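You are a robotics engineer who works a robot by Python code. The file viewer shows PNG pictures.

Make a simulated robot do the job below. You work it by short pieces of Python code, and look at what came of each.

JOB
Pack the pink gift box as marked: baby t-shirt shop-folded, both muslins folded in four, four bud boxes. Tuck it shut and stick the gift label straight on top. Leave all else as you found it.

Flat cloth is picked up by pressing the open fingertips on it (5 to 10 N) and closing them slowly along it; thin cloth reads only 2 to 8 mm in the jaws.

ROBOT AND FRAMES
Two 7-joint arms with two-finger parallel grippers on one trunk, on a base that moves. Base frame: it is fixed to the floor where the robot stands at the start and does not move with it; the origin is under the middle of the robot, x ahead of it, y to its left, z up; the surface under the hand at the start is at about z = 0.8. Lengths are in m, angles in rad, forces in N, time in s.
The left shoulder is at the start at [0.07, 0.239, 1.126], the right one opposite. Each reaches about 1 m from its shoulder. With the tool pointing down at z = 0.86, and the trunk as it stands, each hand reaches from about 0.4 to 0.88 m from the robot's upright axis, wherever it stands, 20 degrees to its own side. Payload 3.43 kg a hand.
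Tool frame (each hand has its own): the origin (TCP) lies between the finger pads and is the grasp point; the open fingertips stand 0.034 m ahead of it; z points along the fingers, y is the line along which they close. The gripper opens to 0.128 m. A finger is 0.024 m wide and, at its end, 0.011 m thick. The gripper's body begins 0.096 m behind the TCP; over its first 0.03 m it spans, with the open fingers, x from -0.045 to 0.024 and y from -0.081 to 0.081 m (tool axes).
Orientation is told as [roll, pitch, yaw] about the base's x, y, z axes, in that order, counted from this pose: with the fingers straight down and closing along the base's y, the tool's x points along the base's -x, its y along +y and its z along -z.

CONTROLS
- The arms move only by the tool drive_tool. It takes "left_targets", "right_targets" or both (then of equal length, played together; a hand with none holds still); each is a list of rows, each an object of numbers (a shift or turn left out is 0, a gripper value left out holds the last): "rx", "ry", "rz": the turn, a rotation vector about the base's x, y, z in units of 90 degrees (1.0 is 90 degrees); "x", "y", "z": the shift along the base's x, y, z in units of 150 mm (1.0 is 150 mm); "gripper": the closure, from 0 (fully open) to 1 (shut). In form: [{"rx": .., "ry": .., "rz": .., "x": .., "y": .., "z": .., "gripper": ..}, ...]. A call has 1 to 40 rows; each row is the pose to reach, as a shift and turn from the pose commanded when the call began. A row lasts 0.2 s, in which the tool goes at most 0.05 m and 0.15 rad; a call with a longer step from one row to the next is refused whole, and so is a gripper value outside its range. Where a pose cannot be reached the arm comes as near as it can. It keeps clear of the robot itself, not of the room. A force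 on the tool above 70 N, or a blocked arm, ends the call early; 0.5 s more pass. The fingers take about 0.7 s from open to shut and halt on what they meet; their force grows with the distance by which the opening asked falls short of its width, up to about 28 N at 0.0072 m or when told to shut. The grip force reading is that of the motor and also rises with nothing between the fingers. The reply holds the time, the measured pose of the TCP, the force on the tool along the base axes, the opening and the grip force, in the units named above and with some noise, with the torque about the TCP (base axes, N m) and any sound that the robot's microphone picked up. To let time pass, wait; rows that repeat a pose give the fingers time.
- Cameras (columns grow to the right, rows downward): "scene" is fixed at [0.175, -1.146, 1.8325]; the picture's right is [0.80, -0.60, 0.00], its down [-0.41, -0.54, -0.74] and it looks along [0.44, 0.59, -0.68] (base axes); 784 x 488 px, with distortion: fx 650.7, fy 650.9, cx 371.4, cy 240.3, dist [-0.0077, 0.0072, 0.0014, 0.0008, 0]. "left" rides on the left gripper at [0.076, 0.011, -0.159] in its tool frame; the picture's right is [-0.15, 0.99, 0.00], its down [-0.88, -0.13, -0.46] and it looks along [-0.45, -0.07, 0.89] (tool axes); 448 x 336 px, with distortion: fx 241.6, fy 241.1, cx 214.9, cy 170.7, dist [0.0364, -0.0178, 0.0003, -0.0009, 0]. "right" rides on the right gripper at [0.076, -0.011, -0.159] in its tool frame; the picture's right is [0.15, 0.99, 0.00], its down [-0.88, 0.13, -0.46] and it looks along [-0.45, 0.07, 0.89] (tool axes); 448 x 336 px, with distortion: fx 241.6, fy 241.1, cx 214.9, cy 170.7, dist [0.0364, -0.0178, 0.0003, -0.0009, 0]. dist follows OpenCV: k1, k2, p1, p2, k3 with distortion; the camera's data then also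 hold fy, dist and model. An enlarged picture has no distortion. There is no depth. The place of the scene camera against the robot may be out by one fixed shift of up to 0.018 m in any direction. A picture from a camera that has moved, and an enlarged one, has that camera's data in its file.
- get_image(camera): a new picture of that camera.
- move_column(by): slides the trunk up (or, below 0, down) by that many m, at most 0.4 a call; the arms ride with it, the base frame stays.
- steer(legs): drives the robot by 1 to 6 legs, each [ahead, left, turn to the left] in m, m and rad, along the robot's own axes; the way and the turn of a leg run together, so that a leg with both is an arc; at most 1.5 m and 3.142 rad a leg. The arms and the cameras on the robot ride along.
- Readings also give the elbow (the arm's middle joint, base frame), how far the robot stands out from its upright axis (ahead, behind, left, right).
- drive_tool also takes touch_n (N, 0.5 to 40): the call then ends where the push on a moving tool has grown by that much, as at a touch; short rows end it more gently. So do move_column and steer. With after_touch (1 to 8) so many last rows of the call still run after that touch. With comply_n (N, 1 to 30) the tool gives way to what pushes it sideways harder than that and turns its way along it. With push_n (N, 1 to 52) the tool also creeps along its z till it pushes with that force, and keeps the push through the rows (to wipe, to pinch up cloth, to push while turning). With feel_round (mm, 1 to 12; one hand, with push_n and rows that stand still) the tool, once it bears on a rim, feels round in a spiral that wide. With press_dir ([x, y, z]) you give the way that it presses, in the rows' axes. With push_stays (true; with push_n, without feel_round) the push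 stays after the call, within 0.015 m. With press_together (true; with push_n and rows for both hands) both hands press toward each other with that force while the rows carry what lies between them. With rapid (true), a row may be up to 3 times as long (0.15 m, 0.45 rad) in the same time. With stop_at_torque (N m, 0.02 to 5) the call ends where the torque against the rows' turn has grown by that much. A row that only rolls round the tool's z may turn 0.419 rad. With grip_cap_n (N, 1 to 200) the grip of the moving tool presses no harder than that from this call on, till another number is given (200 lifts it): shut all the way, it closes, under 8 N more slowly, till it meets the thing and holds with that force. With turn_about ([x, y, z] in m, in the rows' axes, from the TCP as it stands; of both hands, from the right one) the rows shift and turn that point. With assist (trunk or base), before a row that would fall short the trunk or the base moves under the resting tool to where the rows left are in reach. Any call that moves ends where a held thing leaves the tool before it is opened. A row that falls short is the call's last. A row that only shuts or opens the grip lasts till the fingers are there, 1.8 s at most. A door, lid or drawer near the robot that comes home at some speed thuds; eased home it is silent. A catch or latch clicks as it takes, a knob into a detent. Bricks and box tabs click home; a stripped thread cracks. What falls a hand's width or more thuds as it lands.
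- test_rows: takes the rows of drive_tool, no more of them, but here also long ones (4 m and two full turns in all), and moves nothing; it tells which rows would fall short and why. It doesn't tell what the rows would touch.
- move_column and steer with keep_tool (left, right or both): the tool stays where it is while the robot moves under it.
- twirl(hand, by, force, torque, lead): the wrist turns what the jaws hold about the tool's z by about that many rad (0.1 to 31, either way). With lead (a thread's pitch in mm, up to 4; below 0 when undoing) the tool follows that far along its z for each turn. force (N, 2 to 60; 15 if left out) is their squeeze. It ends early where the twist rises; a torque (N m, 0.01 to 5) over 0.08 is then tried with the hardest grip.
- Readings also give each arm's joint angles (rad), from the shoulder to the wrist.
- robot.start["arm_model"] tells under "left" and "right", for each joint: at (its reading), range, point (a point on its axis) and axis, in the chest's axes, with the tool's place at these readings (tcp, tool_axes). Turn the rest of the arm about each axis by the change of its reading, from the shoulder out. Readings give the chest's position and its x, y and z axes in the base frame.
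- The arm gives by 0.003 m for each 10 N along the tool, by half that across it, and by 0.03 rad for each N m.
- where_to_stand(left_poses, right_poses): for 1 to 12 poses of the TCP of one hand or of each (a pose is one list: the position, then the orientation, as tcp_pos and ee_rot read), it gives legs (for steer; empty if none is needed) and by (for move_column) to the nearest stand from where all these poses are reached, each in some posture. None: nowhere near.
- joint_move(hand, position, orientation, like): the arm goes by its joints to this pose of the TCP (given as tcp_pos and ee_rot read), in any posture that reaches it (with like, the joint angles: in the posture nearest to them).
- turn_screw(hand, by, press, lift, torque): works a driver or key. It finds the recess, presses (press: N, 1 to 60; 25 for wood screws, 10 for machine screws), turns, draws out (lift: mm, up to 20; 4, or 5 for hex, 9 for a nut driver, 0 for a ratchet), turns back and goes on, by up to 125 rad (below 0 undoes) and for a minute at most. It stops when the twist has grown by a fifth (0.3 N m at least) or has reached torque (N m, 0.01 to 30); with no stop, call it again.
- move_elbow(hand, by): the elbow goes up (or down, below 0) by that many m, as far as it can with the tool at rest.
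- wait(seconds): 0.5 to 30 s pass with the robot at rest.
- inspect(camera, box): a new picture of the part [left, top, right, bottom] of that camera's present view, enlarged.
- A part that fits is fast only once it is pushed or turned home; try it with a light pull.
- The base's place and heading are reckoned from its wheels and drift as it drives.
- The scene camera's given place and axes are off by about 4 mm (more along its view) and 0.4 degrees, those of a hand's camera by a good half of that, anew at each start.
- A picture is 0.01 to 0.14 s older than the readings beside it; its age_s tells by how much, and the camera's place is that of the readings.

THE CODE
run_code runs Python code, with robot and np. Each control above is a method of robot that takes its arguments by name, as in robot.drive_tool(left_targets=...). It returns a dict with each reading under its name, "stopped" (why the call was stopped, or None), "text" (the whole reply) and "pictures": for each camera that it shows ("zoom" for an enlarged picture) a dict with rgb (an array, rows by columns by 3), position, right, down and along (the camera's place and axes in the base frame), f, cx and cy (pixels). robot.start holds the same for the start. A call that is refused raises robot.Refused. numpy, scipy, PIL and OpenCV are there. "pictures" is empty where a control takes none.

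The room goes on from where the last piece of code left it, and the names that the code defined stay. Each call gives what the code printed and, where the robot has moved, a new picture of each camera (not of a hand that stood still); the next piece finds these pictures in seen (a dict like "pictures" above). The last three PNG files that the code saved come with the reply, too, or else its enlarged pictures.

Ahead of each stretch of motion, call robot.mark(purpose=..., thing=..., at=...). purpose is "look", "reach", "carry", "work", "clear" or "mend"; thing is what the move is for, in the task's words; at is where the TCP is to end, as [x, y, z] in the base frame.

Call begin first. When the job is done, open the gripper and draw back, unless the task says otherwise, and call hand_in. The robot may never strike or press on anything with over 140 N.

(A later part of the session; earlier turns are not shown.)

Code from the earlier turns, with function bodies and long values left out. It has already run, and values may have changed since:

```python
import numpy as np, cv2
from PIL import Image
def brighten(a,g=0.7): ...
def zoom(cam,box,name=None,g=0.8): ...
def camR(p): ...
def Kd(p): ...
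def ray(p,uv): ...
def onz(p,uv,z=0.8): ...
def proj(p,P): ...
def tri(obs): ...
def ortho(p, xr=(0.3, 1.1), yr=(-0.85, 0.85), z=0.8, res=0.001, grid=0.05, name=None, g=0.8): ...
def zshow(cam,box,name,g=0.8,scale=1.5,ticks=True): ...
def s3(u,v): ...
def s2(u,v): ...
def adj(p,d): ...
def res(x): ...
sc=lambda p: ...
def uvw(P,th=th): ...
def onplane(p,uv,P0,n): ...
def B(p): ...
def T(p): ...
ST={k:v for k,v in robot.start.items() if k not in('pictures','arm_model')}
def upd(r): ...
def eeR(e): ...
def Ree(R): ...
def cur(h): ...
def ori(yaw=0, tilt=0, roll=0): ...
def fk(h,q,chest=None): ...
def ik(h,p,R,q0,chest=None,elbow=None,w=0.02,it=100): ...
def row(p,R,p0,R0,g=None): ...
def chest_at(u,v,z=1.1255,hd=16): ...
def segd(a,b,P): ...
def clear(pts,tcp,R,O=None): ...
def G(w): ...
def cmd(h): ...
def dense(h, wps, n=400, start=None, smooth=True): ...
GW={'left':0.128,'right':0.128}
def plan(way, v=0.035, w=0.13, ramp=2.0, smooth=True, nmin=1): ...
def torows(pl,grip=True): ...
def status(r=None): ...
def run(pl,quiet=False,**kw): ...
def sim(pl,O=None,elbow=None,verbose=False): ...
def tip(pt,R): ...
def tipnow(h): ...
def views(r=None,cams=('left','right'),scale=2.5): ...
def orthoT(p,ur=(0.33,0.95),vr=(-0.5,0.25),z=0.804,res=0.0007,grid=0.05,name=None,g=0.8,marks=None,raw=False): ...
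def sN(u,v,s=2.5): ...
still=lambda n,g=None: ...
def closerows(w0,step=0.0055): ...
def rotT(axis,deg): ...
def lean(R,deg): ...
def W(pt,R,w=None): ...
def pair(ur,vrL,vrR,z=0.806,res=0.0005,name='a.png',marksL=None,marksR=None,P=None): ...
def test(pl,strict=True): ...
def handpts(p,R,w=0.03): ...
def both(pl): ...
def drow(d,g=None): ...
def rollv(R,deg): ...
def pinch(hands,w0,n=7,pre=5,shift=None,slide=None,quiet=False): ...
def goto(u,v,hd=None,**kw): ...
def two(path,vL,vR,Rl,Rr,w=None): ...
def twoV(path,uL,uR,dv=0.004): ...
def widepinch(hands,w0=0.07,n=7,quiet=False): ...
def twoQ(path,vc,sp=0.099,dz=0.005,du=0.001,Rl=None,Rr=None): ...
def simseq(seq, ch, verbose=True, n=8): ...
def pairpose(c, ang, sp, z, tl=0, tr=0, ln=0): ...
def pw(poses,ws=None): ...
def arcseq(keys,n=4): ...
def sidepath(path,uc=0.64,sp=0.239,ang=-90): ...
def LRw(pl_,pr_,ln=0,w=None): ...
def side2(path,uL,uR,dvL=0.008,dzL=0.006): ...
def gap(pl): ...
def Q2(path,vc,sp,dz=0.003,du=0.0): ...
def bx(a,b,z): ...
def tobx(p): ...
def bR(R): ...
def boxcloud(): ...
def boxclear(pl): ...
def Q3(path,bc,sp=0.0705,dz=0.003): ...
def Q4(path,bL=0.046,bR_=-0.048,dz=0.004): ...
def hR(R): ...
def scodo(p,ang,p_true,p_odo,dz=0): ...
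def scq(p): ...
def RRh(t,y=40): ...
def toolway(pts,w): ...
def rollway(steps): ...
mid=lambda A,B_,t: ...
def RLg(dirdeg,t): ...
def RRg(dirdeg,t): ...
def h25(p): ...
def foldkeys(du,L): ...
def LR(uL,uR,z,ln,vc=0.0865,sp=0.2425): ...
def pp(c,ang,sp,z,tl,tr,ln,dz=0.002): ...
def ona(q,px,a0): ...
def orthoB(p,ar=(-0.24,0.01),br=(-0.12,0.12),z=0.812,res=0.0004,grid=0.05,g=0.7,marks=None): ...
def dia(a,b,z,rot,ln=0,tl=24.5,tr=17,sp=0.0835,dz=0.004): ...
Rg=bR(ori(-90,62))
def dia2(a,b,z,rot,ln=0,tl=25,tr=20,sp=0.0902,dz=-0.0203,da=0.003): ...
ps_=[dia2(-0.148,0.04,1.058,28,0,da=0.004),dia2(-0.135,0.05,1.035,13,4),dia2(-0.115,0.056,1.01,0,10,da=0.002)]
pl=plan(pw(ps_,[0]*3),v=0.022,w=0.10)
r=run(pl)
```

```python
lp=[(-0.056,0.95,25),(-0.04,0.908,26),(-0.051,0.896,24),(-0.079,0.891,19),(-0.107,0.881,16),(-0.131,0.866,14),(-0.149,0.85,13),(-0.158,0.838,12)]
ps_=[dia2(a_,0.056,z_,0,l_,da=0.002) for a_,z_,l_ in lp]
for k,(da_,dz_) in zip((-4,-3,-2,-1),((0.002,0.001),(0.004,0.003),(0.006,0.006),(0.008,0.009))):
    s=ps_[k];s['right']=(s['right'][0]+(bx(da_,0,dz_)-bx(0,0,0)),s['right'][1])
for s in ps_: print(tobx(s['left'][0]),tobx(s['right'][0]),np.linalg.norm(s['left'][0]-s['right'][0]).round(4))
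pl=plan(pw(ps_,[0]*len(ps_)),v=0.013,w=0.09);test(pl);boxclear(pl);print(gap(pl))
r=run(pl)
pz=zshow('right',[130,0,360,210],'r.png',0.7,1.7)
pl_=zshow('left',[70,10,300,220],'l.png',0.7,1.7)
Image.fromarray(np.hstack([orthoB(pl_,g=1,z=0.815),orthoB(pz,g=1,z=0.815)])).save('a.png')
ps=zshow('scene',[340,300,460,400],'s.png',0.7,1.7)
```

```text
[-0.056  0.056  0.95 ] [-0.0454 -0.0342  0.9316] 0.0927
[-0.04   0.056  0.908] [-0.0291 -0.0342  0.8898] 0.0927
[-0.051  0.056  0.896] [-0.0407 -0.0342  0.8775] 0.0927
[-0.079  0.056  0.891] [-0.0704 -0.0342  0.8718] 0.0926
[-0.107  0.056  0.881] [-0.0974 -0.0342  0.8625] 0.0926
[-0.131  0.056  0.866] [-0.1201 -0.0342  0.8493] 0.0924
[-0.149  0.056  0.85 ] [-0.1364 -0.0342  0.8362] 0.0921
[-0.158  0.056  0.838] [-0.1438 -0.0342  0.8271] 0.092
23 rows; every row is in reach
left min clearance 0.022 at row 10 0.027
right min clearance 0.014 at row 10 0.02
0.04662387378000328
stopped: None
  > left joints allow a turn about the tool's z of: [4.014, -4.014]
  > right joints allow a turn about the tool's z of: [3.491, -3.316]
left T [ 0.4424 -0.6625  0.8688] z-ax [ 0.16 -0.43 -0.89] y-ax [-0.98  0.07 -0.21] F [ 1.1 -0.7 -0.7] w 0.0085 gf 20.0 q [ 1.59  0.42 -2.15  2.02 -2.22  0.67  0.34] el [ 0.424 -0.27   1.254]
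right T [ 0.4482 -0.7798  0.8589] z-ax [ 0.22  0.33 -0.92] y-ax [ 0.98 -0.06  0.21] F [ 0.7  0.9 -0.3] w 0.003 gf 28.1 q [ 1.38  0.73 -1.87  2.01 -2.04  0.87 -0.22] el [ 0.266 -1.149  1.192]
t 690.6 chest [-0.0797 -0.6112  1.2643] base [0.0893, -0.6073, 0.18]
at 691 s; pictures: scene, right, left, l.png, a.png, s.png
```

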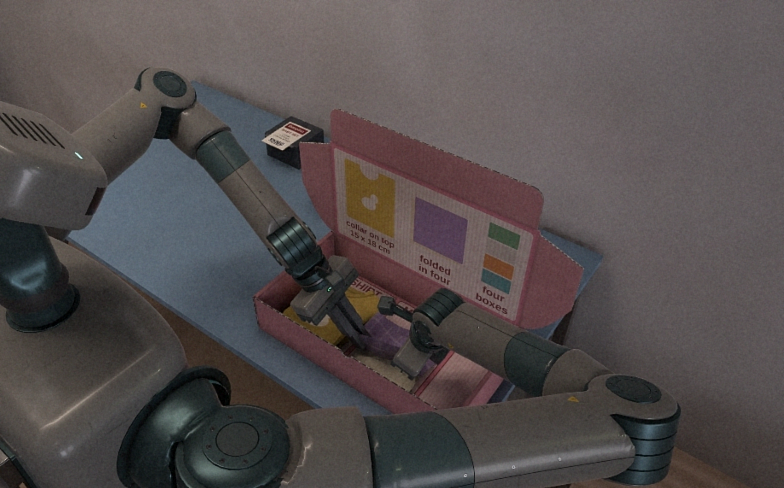

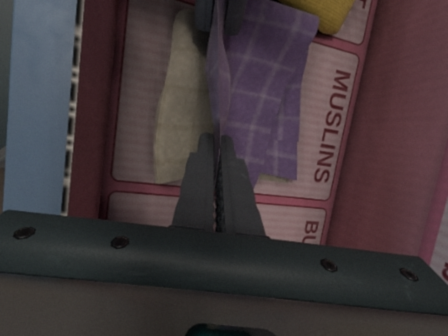

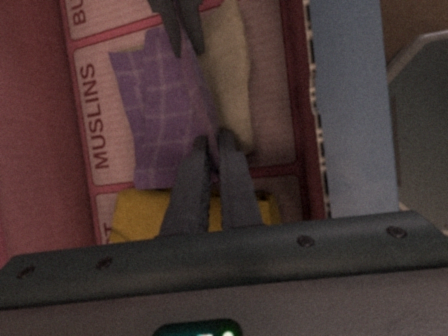

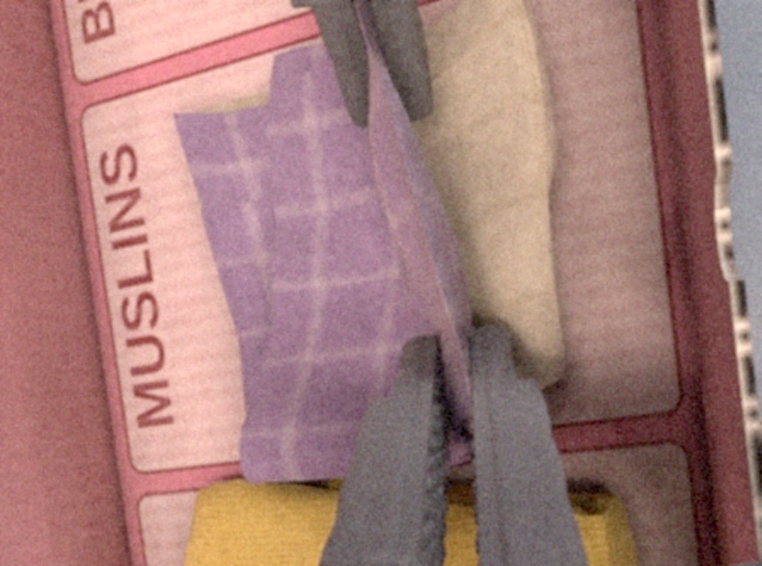

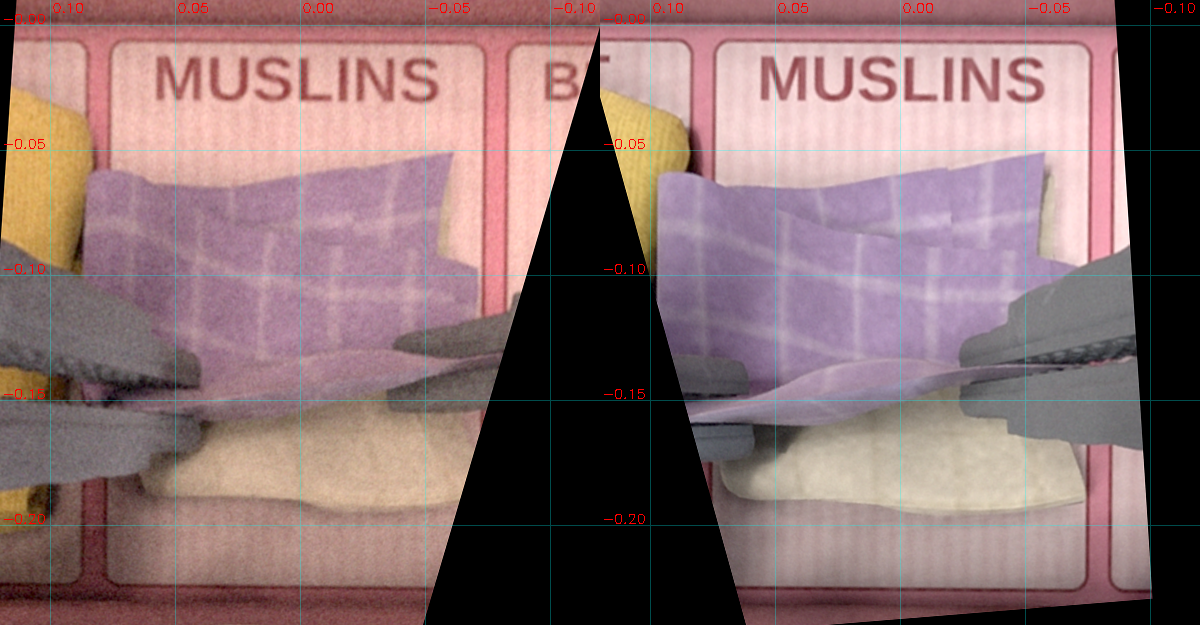

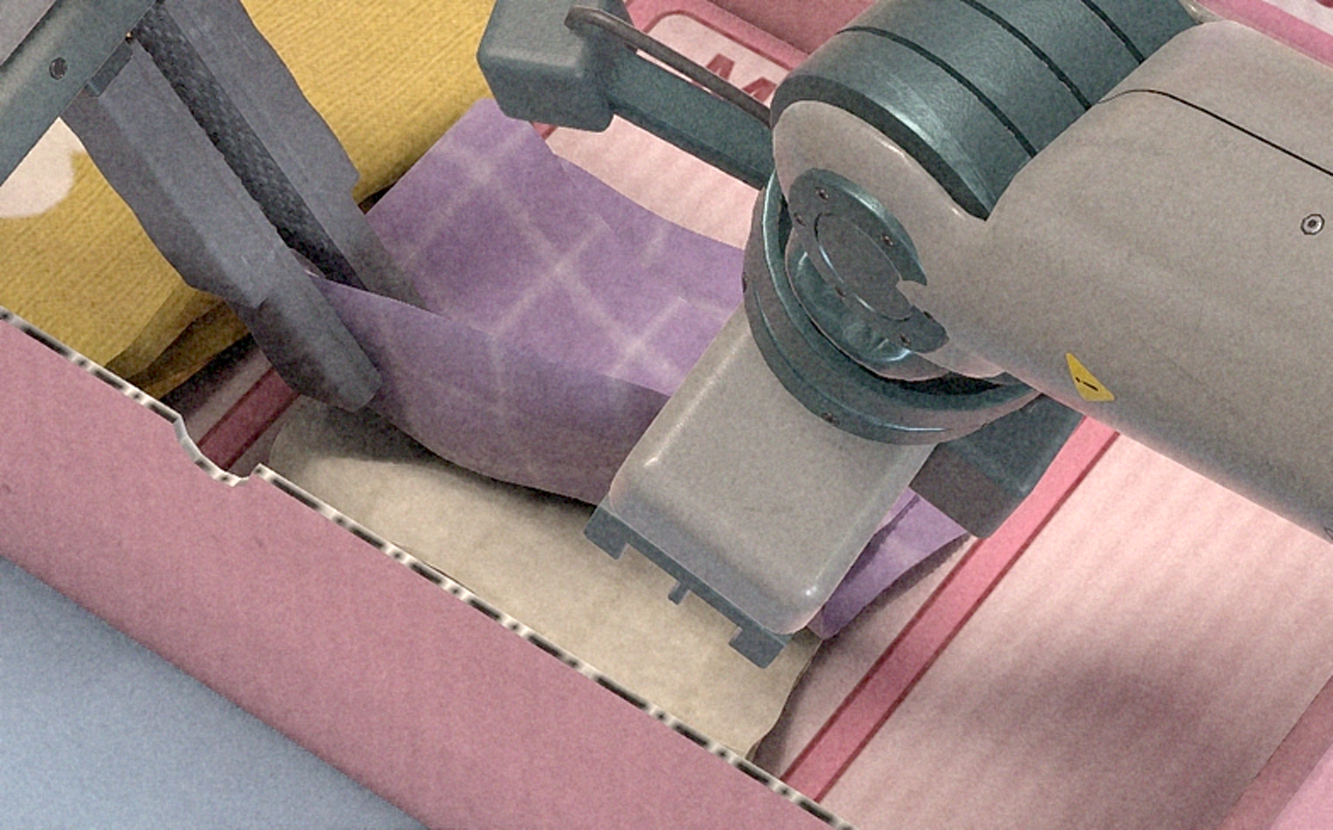

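```python
ps_=[dia2(-0.145,0.056,0.875,0,9,da=0.006),dia2(-0.14,0.056,0.95,0,2,da=0.003),dia2(-0.16,0.056,1.05,0,0),dia2(-0.175,0.056,1.13,8,0)]
pl=plan(pw(ps_,[0]*4),v=0.028,w=0.10);test(pl);boxclear(pl);print(gap(pl))
robot.mark(purpose='mend',thing='purple muslin',at=list(map(float,B(bx(-0.175,0.07,1.16)))))
r=run(pl,quiet=True);print(r['stopped'])
s=ps_[-1]['right'];zax=T(s[1][:,2])
way={'right':[W(s[0]-0.008*zax,s[1],0.04),W(bx(-0.172,-0.085,1.085),bR(ori(-90,55)),0.05),W(bx(-0.172,-0.115,1.01),bR(ori(-90,85)),0.04)]}
pl=plan(way,v=0.025,w=0.12);test(pl);boxclear(pl);print(gap(pl));both(pl)
r=run(pl)
pl_=zshow('left',[110,0,320,210],'l.png',0.7,1.7)
pz=zshow('right',[120,0,320,200],'r.png',0.7,1.7)
ps=zshow('scene',[310,220,450,370],'s.png',0.7,1.7)
```

```text
13 rows; every row is in reach
left min clearance 0.034 at row 0 0.11
right min clearance 0.024 at row 0 0.102
0.04692292210786022
None
12 rows; every row is in reach
right min clearance 0.072 at row 9 0.072
0.0459150738550216
right err 0.0001 {'upper': 0.341, 'fore': 0.126, 'hand': 0.089} q [ 0.9   1.1  -1.27  1.68 -0.27  1.01 -1.83] el [ 0.1051 -1.2385  1.1328]
hand-hand 0.046 arm-hand 0.122
stopped: None
  > right joints allow a turn about the tool's z of: [5.411, -1.92]
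left T [ 0.4311 -0.6667  1.1626] z-ax [-0.02 -0.29 -0.96] y-ax [-1.    0.07  0.  ] F [ 0.8  0.6 -1. ] w 0.008 gf 19.2 q [ 2.14  0.4  -1.95  1.94 -1.06  0.99 -0.2 ] el [ 0.369 -0.274  1.474]
right T [ 0.42   -0.882   1.0135] z-ax [ 0.07  0.99 -0.09] y-ax [ 1.   -0.07 -0.  ] F [ 1.8  1.6 -3.2] w 0.0407 gf 0.0 q [ 0.91  1.1  -1.28  1.7  -0.26  1.01 -1.84] el [ 0.103 -1.24   1.136]
t 697.0 chest [-0.0804 -0.6123  1.264 ] base [0.0893, -0.6074, 0.18]
at 697 s; pictures: scene, right, left, l.png, r.png, s.png
```

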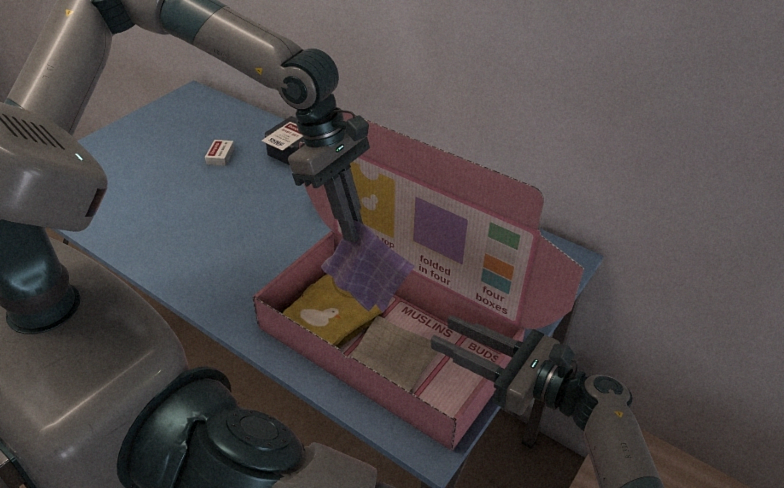

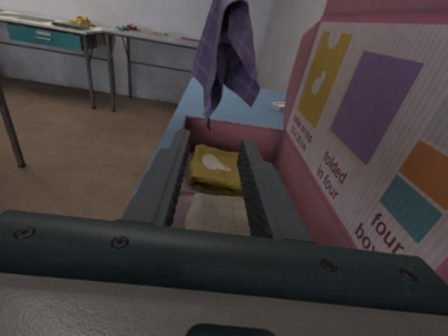

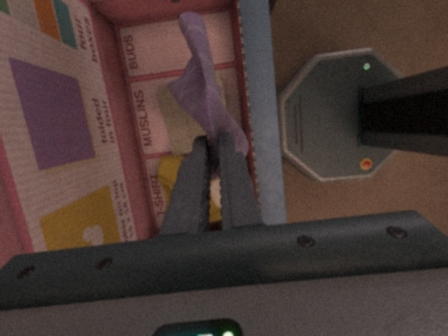

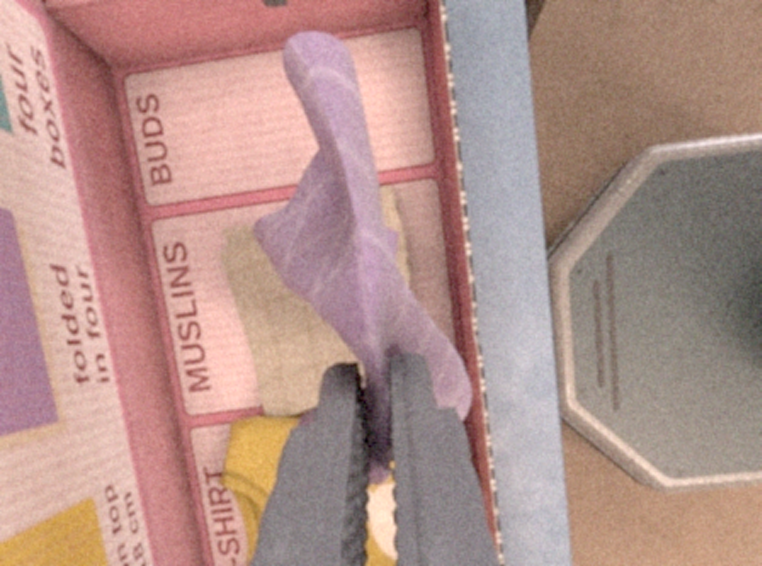

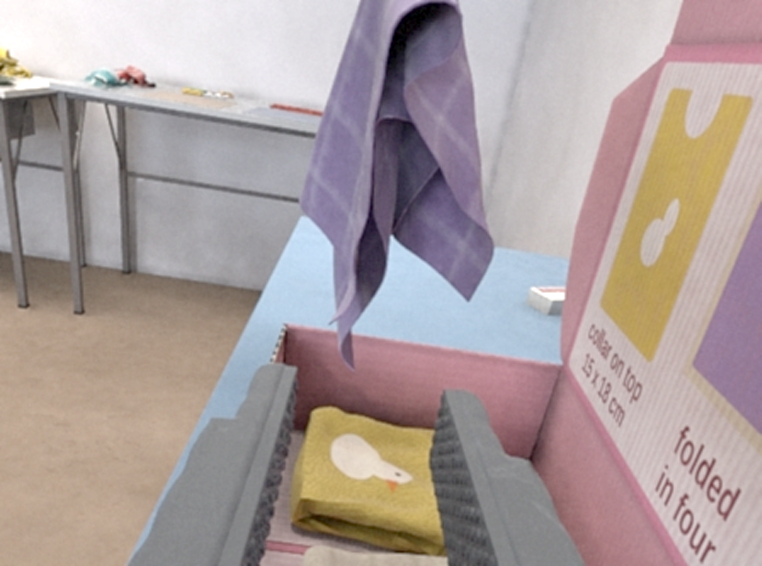

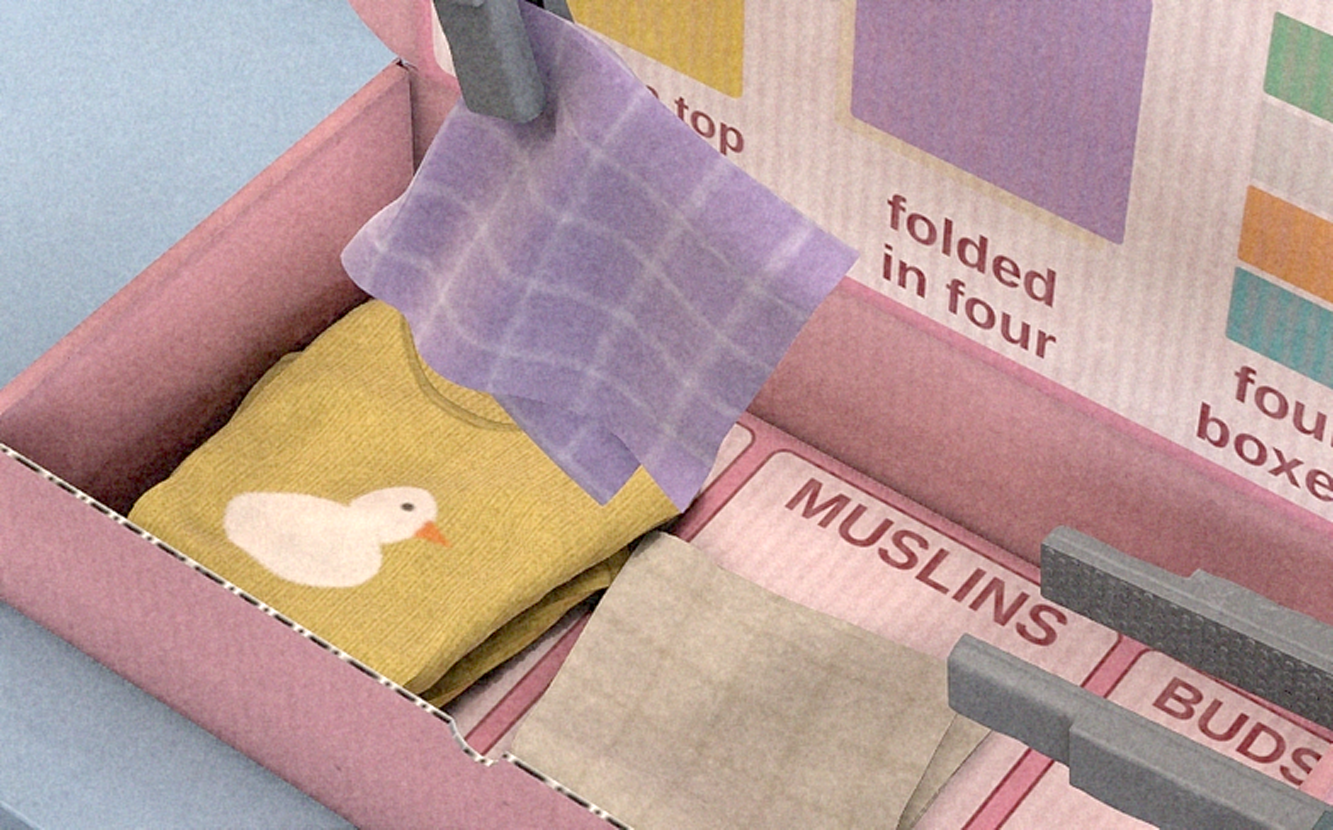

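```python
q=scq(ps);Z={}
for nm,obs in [('outer end',[(q,(857,255)),(pz,(425,5)),(pl_,(315,35))]),('D',[(q,(683,513)),(pz,(333,322))]),('C',[(q,(607,503)),(pz,(352,368))]),('nearfold',[(q,(343,258)),(pz,(303,205))]),('A?',[(pl_,(254,232)),(pz,(492,250))])]:
    X,e=tri(obs);Z[nm]=tobx(T(X));print(nm,Z[nm],e)
V=np.array([-0.175,0.066,1.167])
def onsph(p,px,c,rad):
    o=tobx(T(np.array(p['position'])));d=tobx(T(np.array(p['position'])+ray(p,px)[0]))-o
    b_=d@(o-c);disc=b_**2-((o-c)@(o-c)-rad**2);return o+d*(-b_-np.sqrt(max(disc,0)))
print([np.linalg.norm(Z[k]-V).round(3) for k in Z])
for rad in (0.13,0.14): print('inner end',onsph(pz,(395,120),V,rad))
print('B',onsph(pz,(470,300),V,0.19),'far',onsph(pz,(437,170),V,0.15),'C edge',onsph(pz,(380,215),V,0.15))
pz2=zshow('right',[185,0,275,140],'r.png',0.6,1.7)
```

```text
outer end [-0.1693 -0.0562  1.1192] [array([-8.1,  8.8]), array([ 6.1, -5.3]), array([-4.5, -2.4])]
D [-0.1879 -0.013   1.0017] [array([ 1.2, -4.5]), array([-2.7,  1.9])]
C [-0.1751  0.0269  0.966 ] [array([ 0.3, -0.7]), array([-0.4,  0.2])]
nearfold [-0.2049  0.1137  1.033 ] [array([-11.1,  36.2]), array([ 17. , -13.2])]
A? [-0.1266 -0.0157  1.0432] [array([-0.3,  0. ]), array([-0.4, -0. ])]
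[np.float64(0.131), np.float64(0.184), np.float64(0.205), np.float64(0.145), np.float64(0.156)]
inner end [-0.1739 -0.035   1.0851]
inner end [-0.1743 -0.0482  1.0861]
B [-0.1401 -0.0677  1.0366] far [-0.1579 -0.05    1.0734] C edge [-0.1741 -0.0313  1.0528]
at 697 s; pictures: r.png
```

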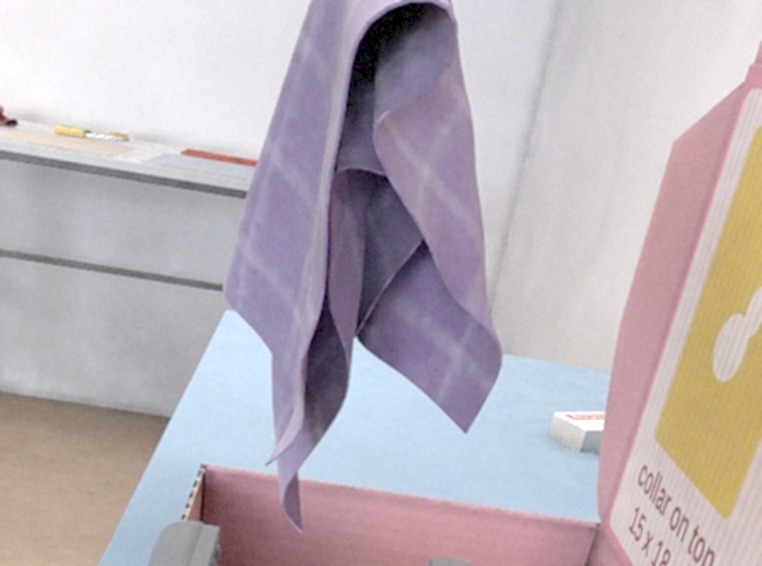

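```python
way={'left':[W(bx(-0.175,0.07,1.175),bR(ori(90,32)),0)],'right':[W(bx(-0.186,-0.085,1.058),bR(ori(-90,102)),0.024)]}
pl=plan(way,v=0.025,w=0.10);test(pl);boxclear(pl);print(gap(pl));both(pl)
r=run(pl)
pl_=zshow('left',[110,0,320,210],'l.png',0.7,1.7)
pz=zshow('right',[160,20,280,170],'r.png',0.6,1.7)
ps=zshow('scene',[300,190,440,340],'s.png',0.7,1.7)
```

```text
5 rows; every row is in reach
left min clearance 0.110 at row 0 0.117
right min clearance 0.073 at row 0 0.086
0.18483237214447668
left err 0.0001 {'upper': 0.352, 'fore': 0.209, 'hand': 0.143} q [ 2.09  0.61 -1.86  2.   -1.01  0.89 -0.31] el [ 0.3539 -0.1944  1.4408]
right err 0.0001 {'upper': 0.363, 'fore': 0.135, 'hand': 0.086} q [ 0.77  1.04 -1.18  1.72 -0.02  1.04 -2.  ] el [ 0.1031 -1.226   1.0978]
hand-hand 0.185 arm-hand 0.391
stopped: None
  > left joints allow a turn about the tool's z of: [2.793, -4.189]
  > right joints allow a turn about the tool's z of: [5.585, -2.094]
left T [ 0.4331 -0.6443  1.2039] z-ax [-0.04 -0.53 -0.85] y-ax [-1.    0.07 -0.  ] F [ 1.2  0.8 -1.1] w 0.008 gf 19.4 q [ 2.09  0.61 -1.85  2.01 -1.02  0.89 -0.29] el [ 0.353 -0.193  1.441]
right T [ 0.4078 -0.8492  1.0514] z-ax [0.06 0.98 0.21] y-ax [ 1.   -0.07 -0.  ] F [ 2.2  2.4 -4.5] w 0.0258 gf 0.0 q [ 0.75  1.04 -1.16  1.74 -0.03  1.04 -2.  ] el [ 0.1   -1.226  1.097]
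t 698.8 chest [-0.0804 -0.6117  1.264 ] base [0.0893, -0.6074, 0.18]
at 699 s; pictures: scene, right, left, l.png, r.png, s.png
```

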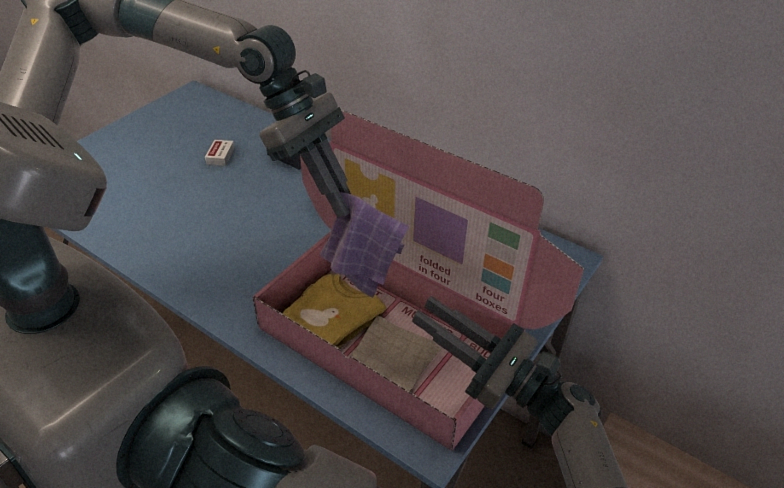

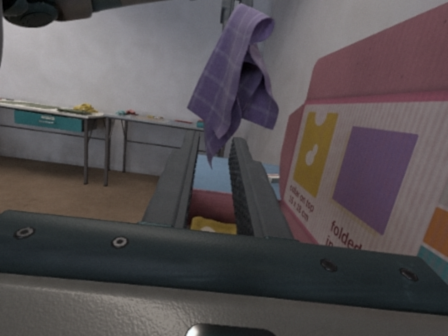

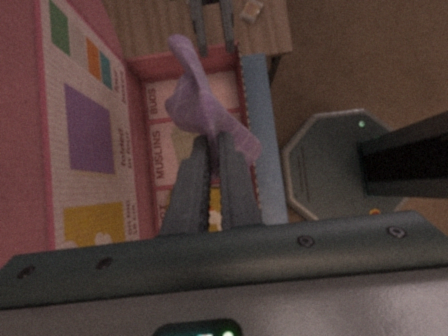

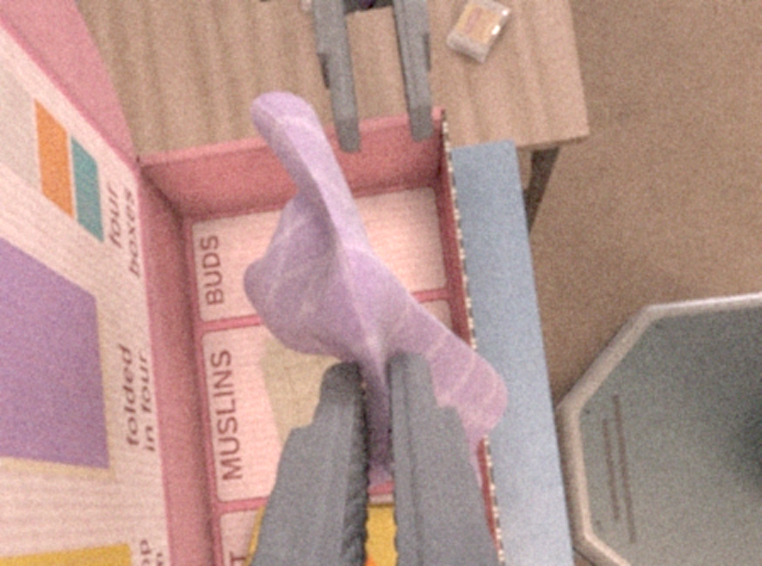

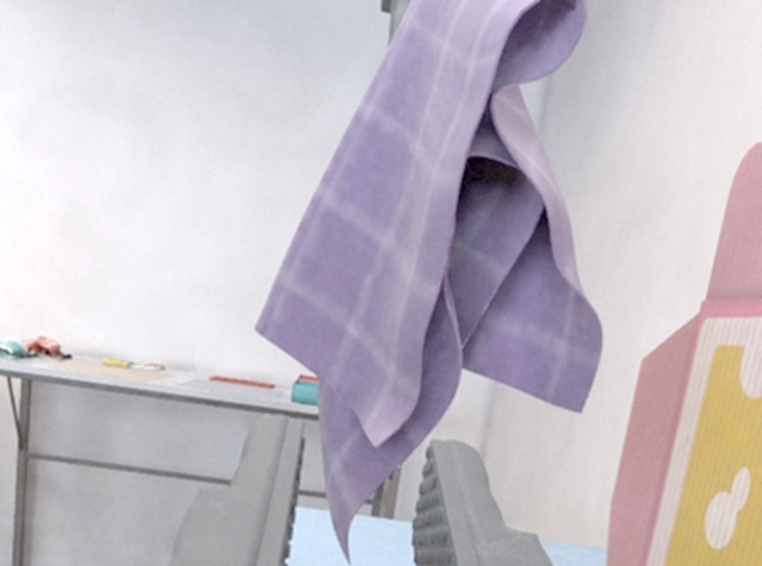

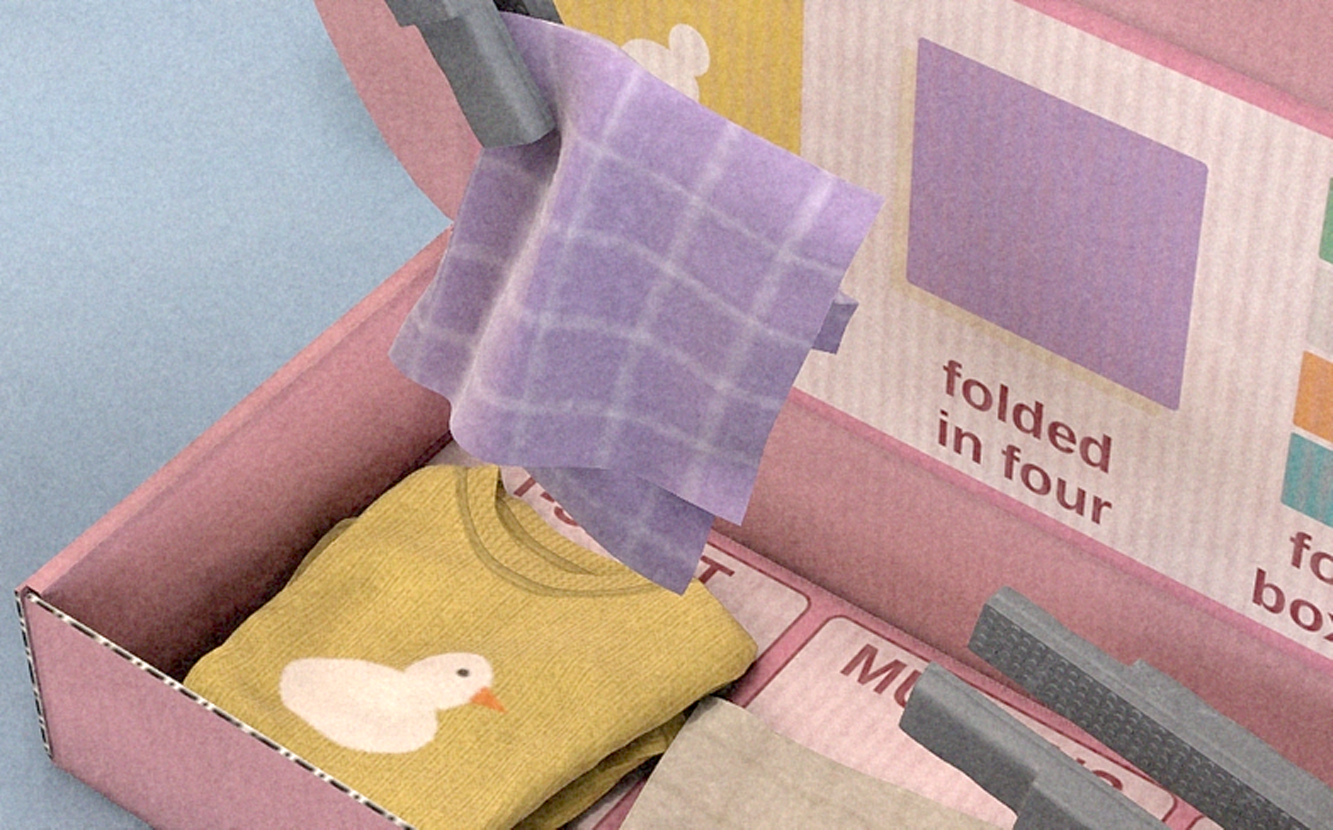

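```python
q=scq(ps);Z={}
for nm,obs in [('D',[(q,(739,524)),(pz,(376,447))]),('C',[(q,(683,596)),(pz,(349,564))]),('Cedge',[(q,(713,517)),(pz,(425,435))]),('Cbot',[(q,(600,535)),(pz,(326,480))]),('Dflute',[(q,(455,440)),(pz,(256,328))]),('A',[(q,(836,353)),(pz,(582,412))])]:
    X,e=tri(obs);Z[nm]=tobx(T(X));print(nm,Z[nm],e)
print(tobx(tipnow('right')))
```

```text
D [-0.1794 -0.0059  1.0576] [array([ 0.4, -0.6]), array([-0.5,  0.4])]
C [-0.1814  0.014   1.0142] [array([0.1, 0. ]), array([ 0.1, -0. ])]
Cedge [-0.1705  0.0052  1.0571] [array([ 14.6, -25. ]), array([-24. ,  13.3])]
Cbot [-0.1932  0.0369  1.0379] [array([ 0.8, -1.7]), array([-1.3,  0.8])]
Dflute [-0.2258  0.0656  1.0871] [array([-0.1,  0.4]), array([ 0.3, -0.1])]
A [-0.1157  0.0032  1.0762] [array([ 2.1, -2.5]), array([-2.8,  1.4])]
[-0.1861 -0.0854  1.0586]
at 699 s; pictures: none, as the robot has not moved
```

```python
Rg=rotT([0,0,1],12)@bR(ori(-90,108));dz_=T(Rg[:,2]);print(dz_,T(Rg[:,0]))
cC=bx(-0.181,0.014,1.054);tg=cC+0.024*dz_+0.009*T(Rg[:,0])
way={'left':[W(bx(-0.175,0.07,1.215),bR(ori(90,32)),0),W(bx(-0.175,0.07,1.215),bR(ori(90,32)),0)],'right':[W(tg-0.06*dz_,Rg,0.034),W(tg,Rg,0.034)]}
pl=plan(way,v=0.018,w=0.10);test(pl);boxclear(pl);print(gap(pl))
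r=run(pl)
pz=zshow('right',[160,60,280,210],'r.png',0.6,1.7)
ps=zshow('scene',[330,210,440,320],'s.png',0.7,1.7)
```

```text
[-0.134   0.9416  0.309 ] [ 0.0435 -0.3059  0.9511]
10 rows; every row is in reach
left min clearance 0.118 at row 0 0.139
right min clearance 0.047 at row 6 0.05
0.13508876227008884
stopped: None
  > left joints allow a turn about the tool's z of: [2.967, -4.189]
  > right joints allow a turn about the tool's z of: [5.76, -1.92]
left T [ 0.4334 -0.6446  1.244 ] z-ax [-0.03 -0.53 -0.85] y-ax [-1.    0.07 -0.  ] F [ 1.   0.1 -1.6] w 0.008 gf 19.2 q [ 2.15  0.61 -1.82  1.96 -0.94  0.95 -0.32] el [ 0.344 -0.193  1.459]
right T [ 0.4237 -0.7297  1.0594] z-ax [-0.13  0.94  0.31] y-ax [ 0.99  0.14 -0.  ] F [ 3.3  3.2 -4.3] w 0.0338 gf 0.0 q [ 0.84  0.76 -1.22  1.65 -0.08  1.06 -1.92] el [ 0.186 -1.152  1.05 ]
t 702.0 chest [-0.08   -0.6111  1.2636] base [0.0893, -0.6073, 0.18]
at 702 s; pictures: scene, right, left, r.png, s.png
```

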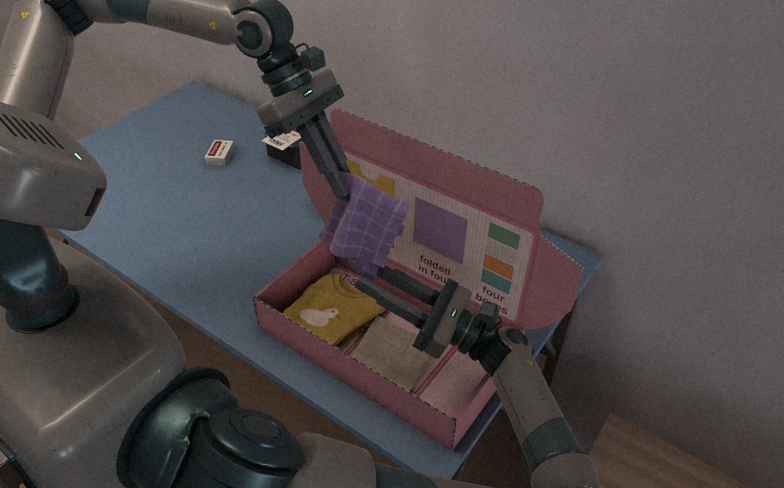

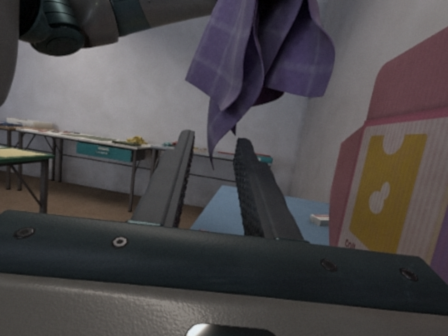

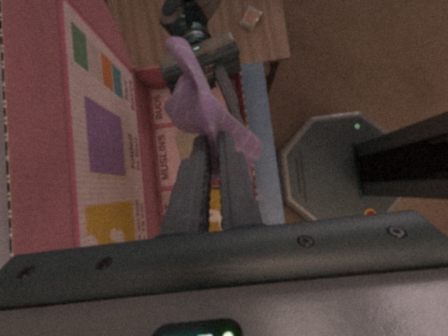

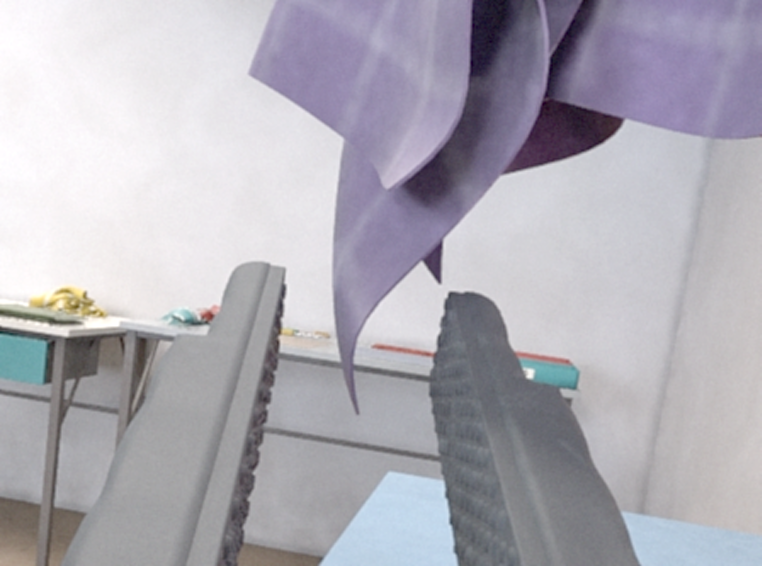

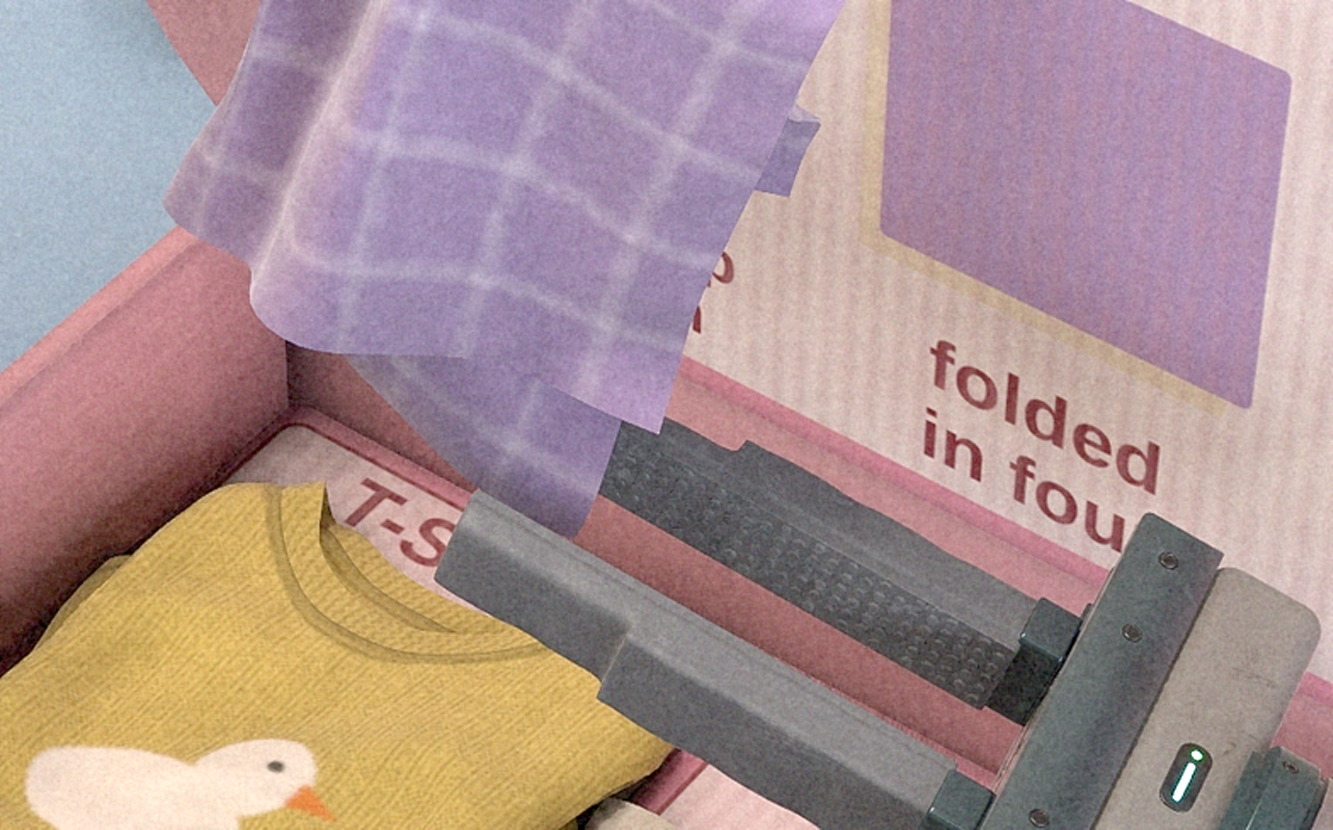

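```python
r=upd(robot.drive_tool(right_targets=[{'gripper':1.0}]));GW['right']=0;print(ST['right_grip_width'],ST['right_grip_force'])
assert ST['right_grip_force']>15
way={'left':[W(bx(-0.185,0.085,1.215),bR(ori(90,38)),0),W(bx(-0.195,0.09,1.205),bR(ori(90,45)),0),W(bx(-0.20,0.085,1.19),bR(ori(90,52)),0)],
     'right':[W(bx(-0.195,-0.02,1.11),bR(ori(-90,78)),0),W(bx(-0.205,-0.06,1.20),bR(ori(-90,40)),0),W(bx(-0.21,-0.03,1.30),bR(ori(-90,2)),0)]}
pl=plan(way,v=0.03,w=0.12);test(pl);boxclear(pl);print(gap(pl));both(pl)
print([round(float(np.linalg.norm((a[0]+0.034*a[1][:,2])-(b[0]+0.034*b[1][:,2]))),3) for a,b in zip(pl['left'],pl['right'])])
```

```text
0.0018 27.8
18 rows; every row is in reach
left min clearance 0.132 at row 17 0.132
right min clearance 0.060 at row 0 0.23
0.13073123566470407
left err 0.0001 {'upper': 0.399, 'fore': 0.208, 'hand': 0.17} q [ 1.95  0.85 -1.77  2.16 -0.97  0.64 -0.45] el [ 0.3261 -0.1089  1.3703]
right err 0.0001 {'upper': 0.264, 'fore': 0.055, 'hand': 0.054} q [ 2.32  0.51 -1.74  1.79 -0.88  1.61 -0.35] el [ 0.2303 -1.0638  1.5259]
hand-hand 0.131 arm-hand 0.216
[0.15, 0.15, 0.15, 0.15, 0.15, 0.149, 0.147, 0.146, 0.146, 0.147, 0.15, 0.151, 0.152, 0.153, 0.154, 0.155, 0.158, 0.159]
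at 703 s; pictures: scene, right
```

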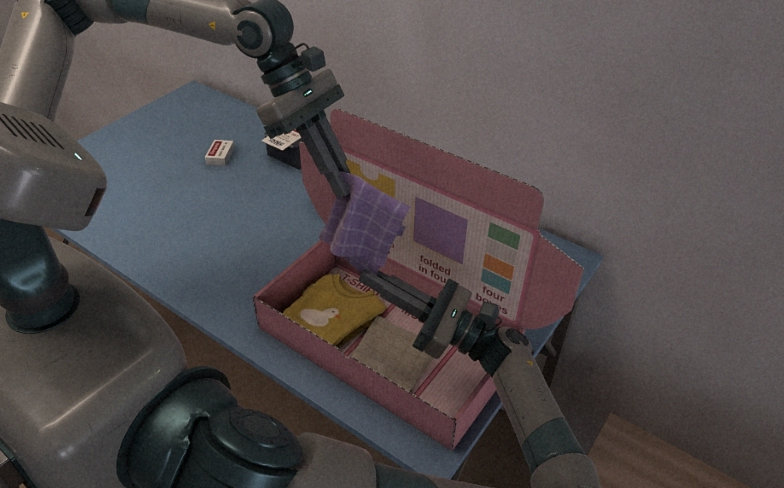

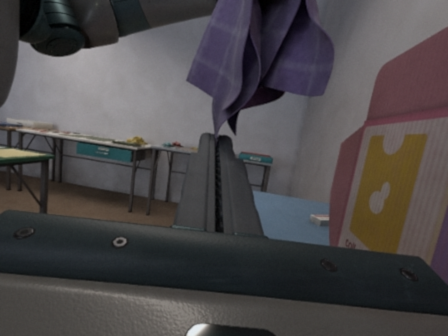

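```python
way={'left':[W(bx(-0.185,0.085,1.205),bR(ori(90,42)),0),W(bx(-0.195,0.085,1.195),bR(ori(90,55)),0),W(bx(-0.20,0.07,1.195),bR(ori(90,68)),0)],
     'right':[W(bx(-0.195,-0.015,1.115),bR(ori(-90,75)),0),W(bx(-0.205,-0.048,1.205),bR(ori(-90,35)),0),W(bx(-0.21,-0.015,1.30),bR(ori(-90,-6)),0)]}
pl=plan(way,v=0.03,w=0.12);test(pl);boxclear(pl);print(gap(pl))
print(max([round(float(np.linalg.norm((a[0]+0.034*a[1][:,2])-(b[0]+0.034*b[1][:,2]))),3) for a,b in zip(pl['left'],pl['right'])]))
r=run(pl,quiet=True);print(r['stopped'])
way={'left':[W(bx(-0.20,0.078,1.197),bR(ori(90,69)),0.04),W(bx(-0.21,0.19,1.16),bR(ori(90,82)),0.04)]}
pl=plan(way,v=0.03,w=0.12);test(pl);boxclear(pl);both(pl)
r=run(pl)
P=views()
ps=zshow('scene',[250,130,500,400],'s.png',0.7,1.7)
```

```text
19 rows; every row is in reach
left min clearance 0.127 at row 12 0.13
right min clearance 0.061 at row 0 0.23
0.11255818539516137
0.149
None
8 rows; every row is in reach
left min clearance 0.110 at row 5 0.11
left err 0.0001 {'upper': 0.39, 'fore': 0.177, 'hand': 0.147} q [ 1.13  1.21 -1.23  2.14 -0.43  0.65 -1.35] el [ 0.215  -0.0064  1.1967]
hand-hand 0.116 arm-hand 0.229
stopped: None
  > left joints allow a turn about the tool's z of: [2.443, -5.236]
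left T [ 0.4069 -0.5071  1.1646] z-ax [-0.06 -0.99 -0.14] y-ax [-1.    0.07 -0.  ] F [ 1.6  1.4 -3.1] w 0.0403 gf 0.0 q [ 1.13  1.22 -1.23  2.15 -0.43  0.64 -1.35] el [ 0.212 -0.007  1.199]
right T [ 0.3917 -0.7412  1.3343] z-ax [-0.01 -0.1  -0.99] y-ax [ 1.   -0.06  0.  ] F [ 0.8 -0.  -0.7] w 0.0018 gf 28.0 q [ 2.37  0.4  -1.79  1.76 -0.87  1.66 -0.34] el [ 0.234 -1.019  1.552]
t 710.2 chest [-0.0805 -0.609   1.2637] base [0.0893, -0.6074, 0.18]
at 712 s; pictures: scene, right, left, left.png, right.png, s.png
```

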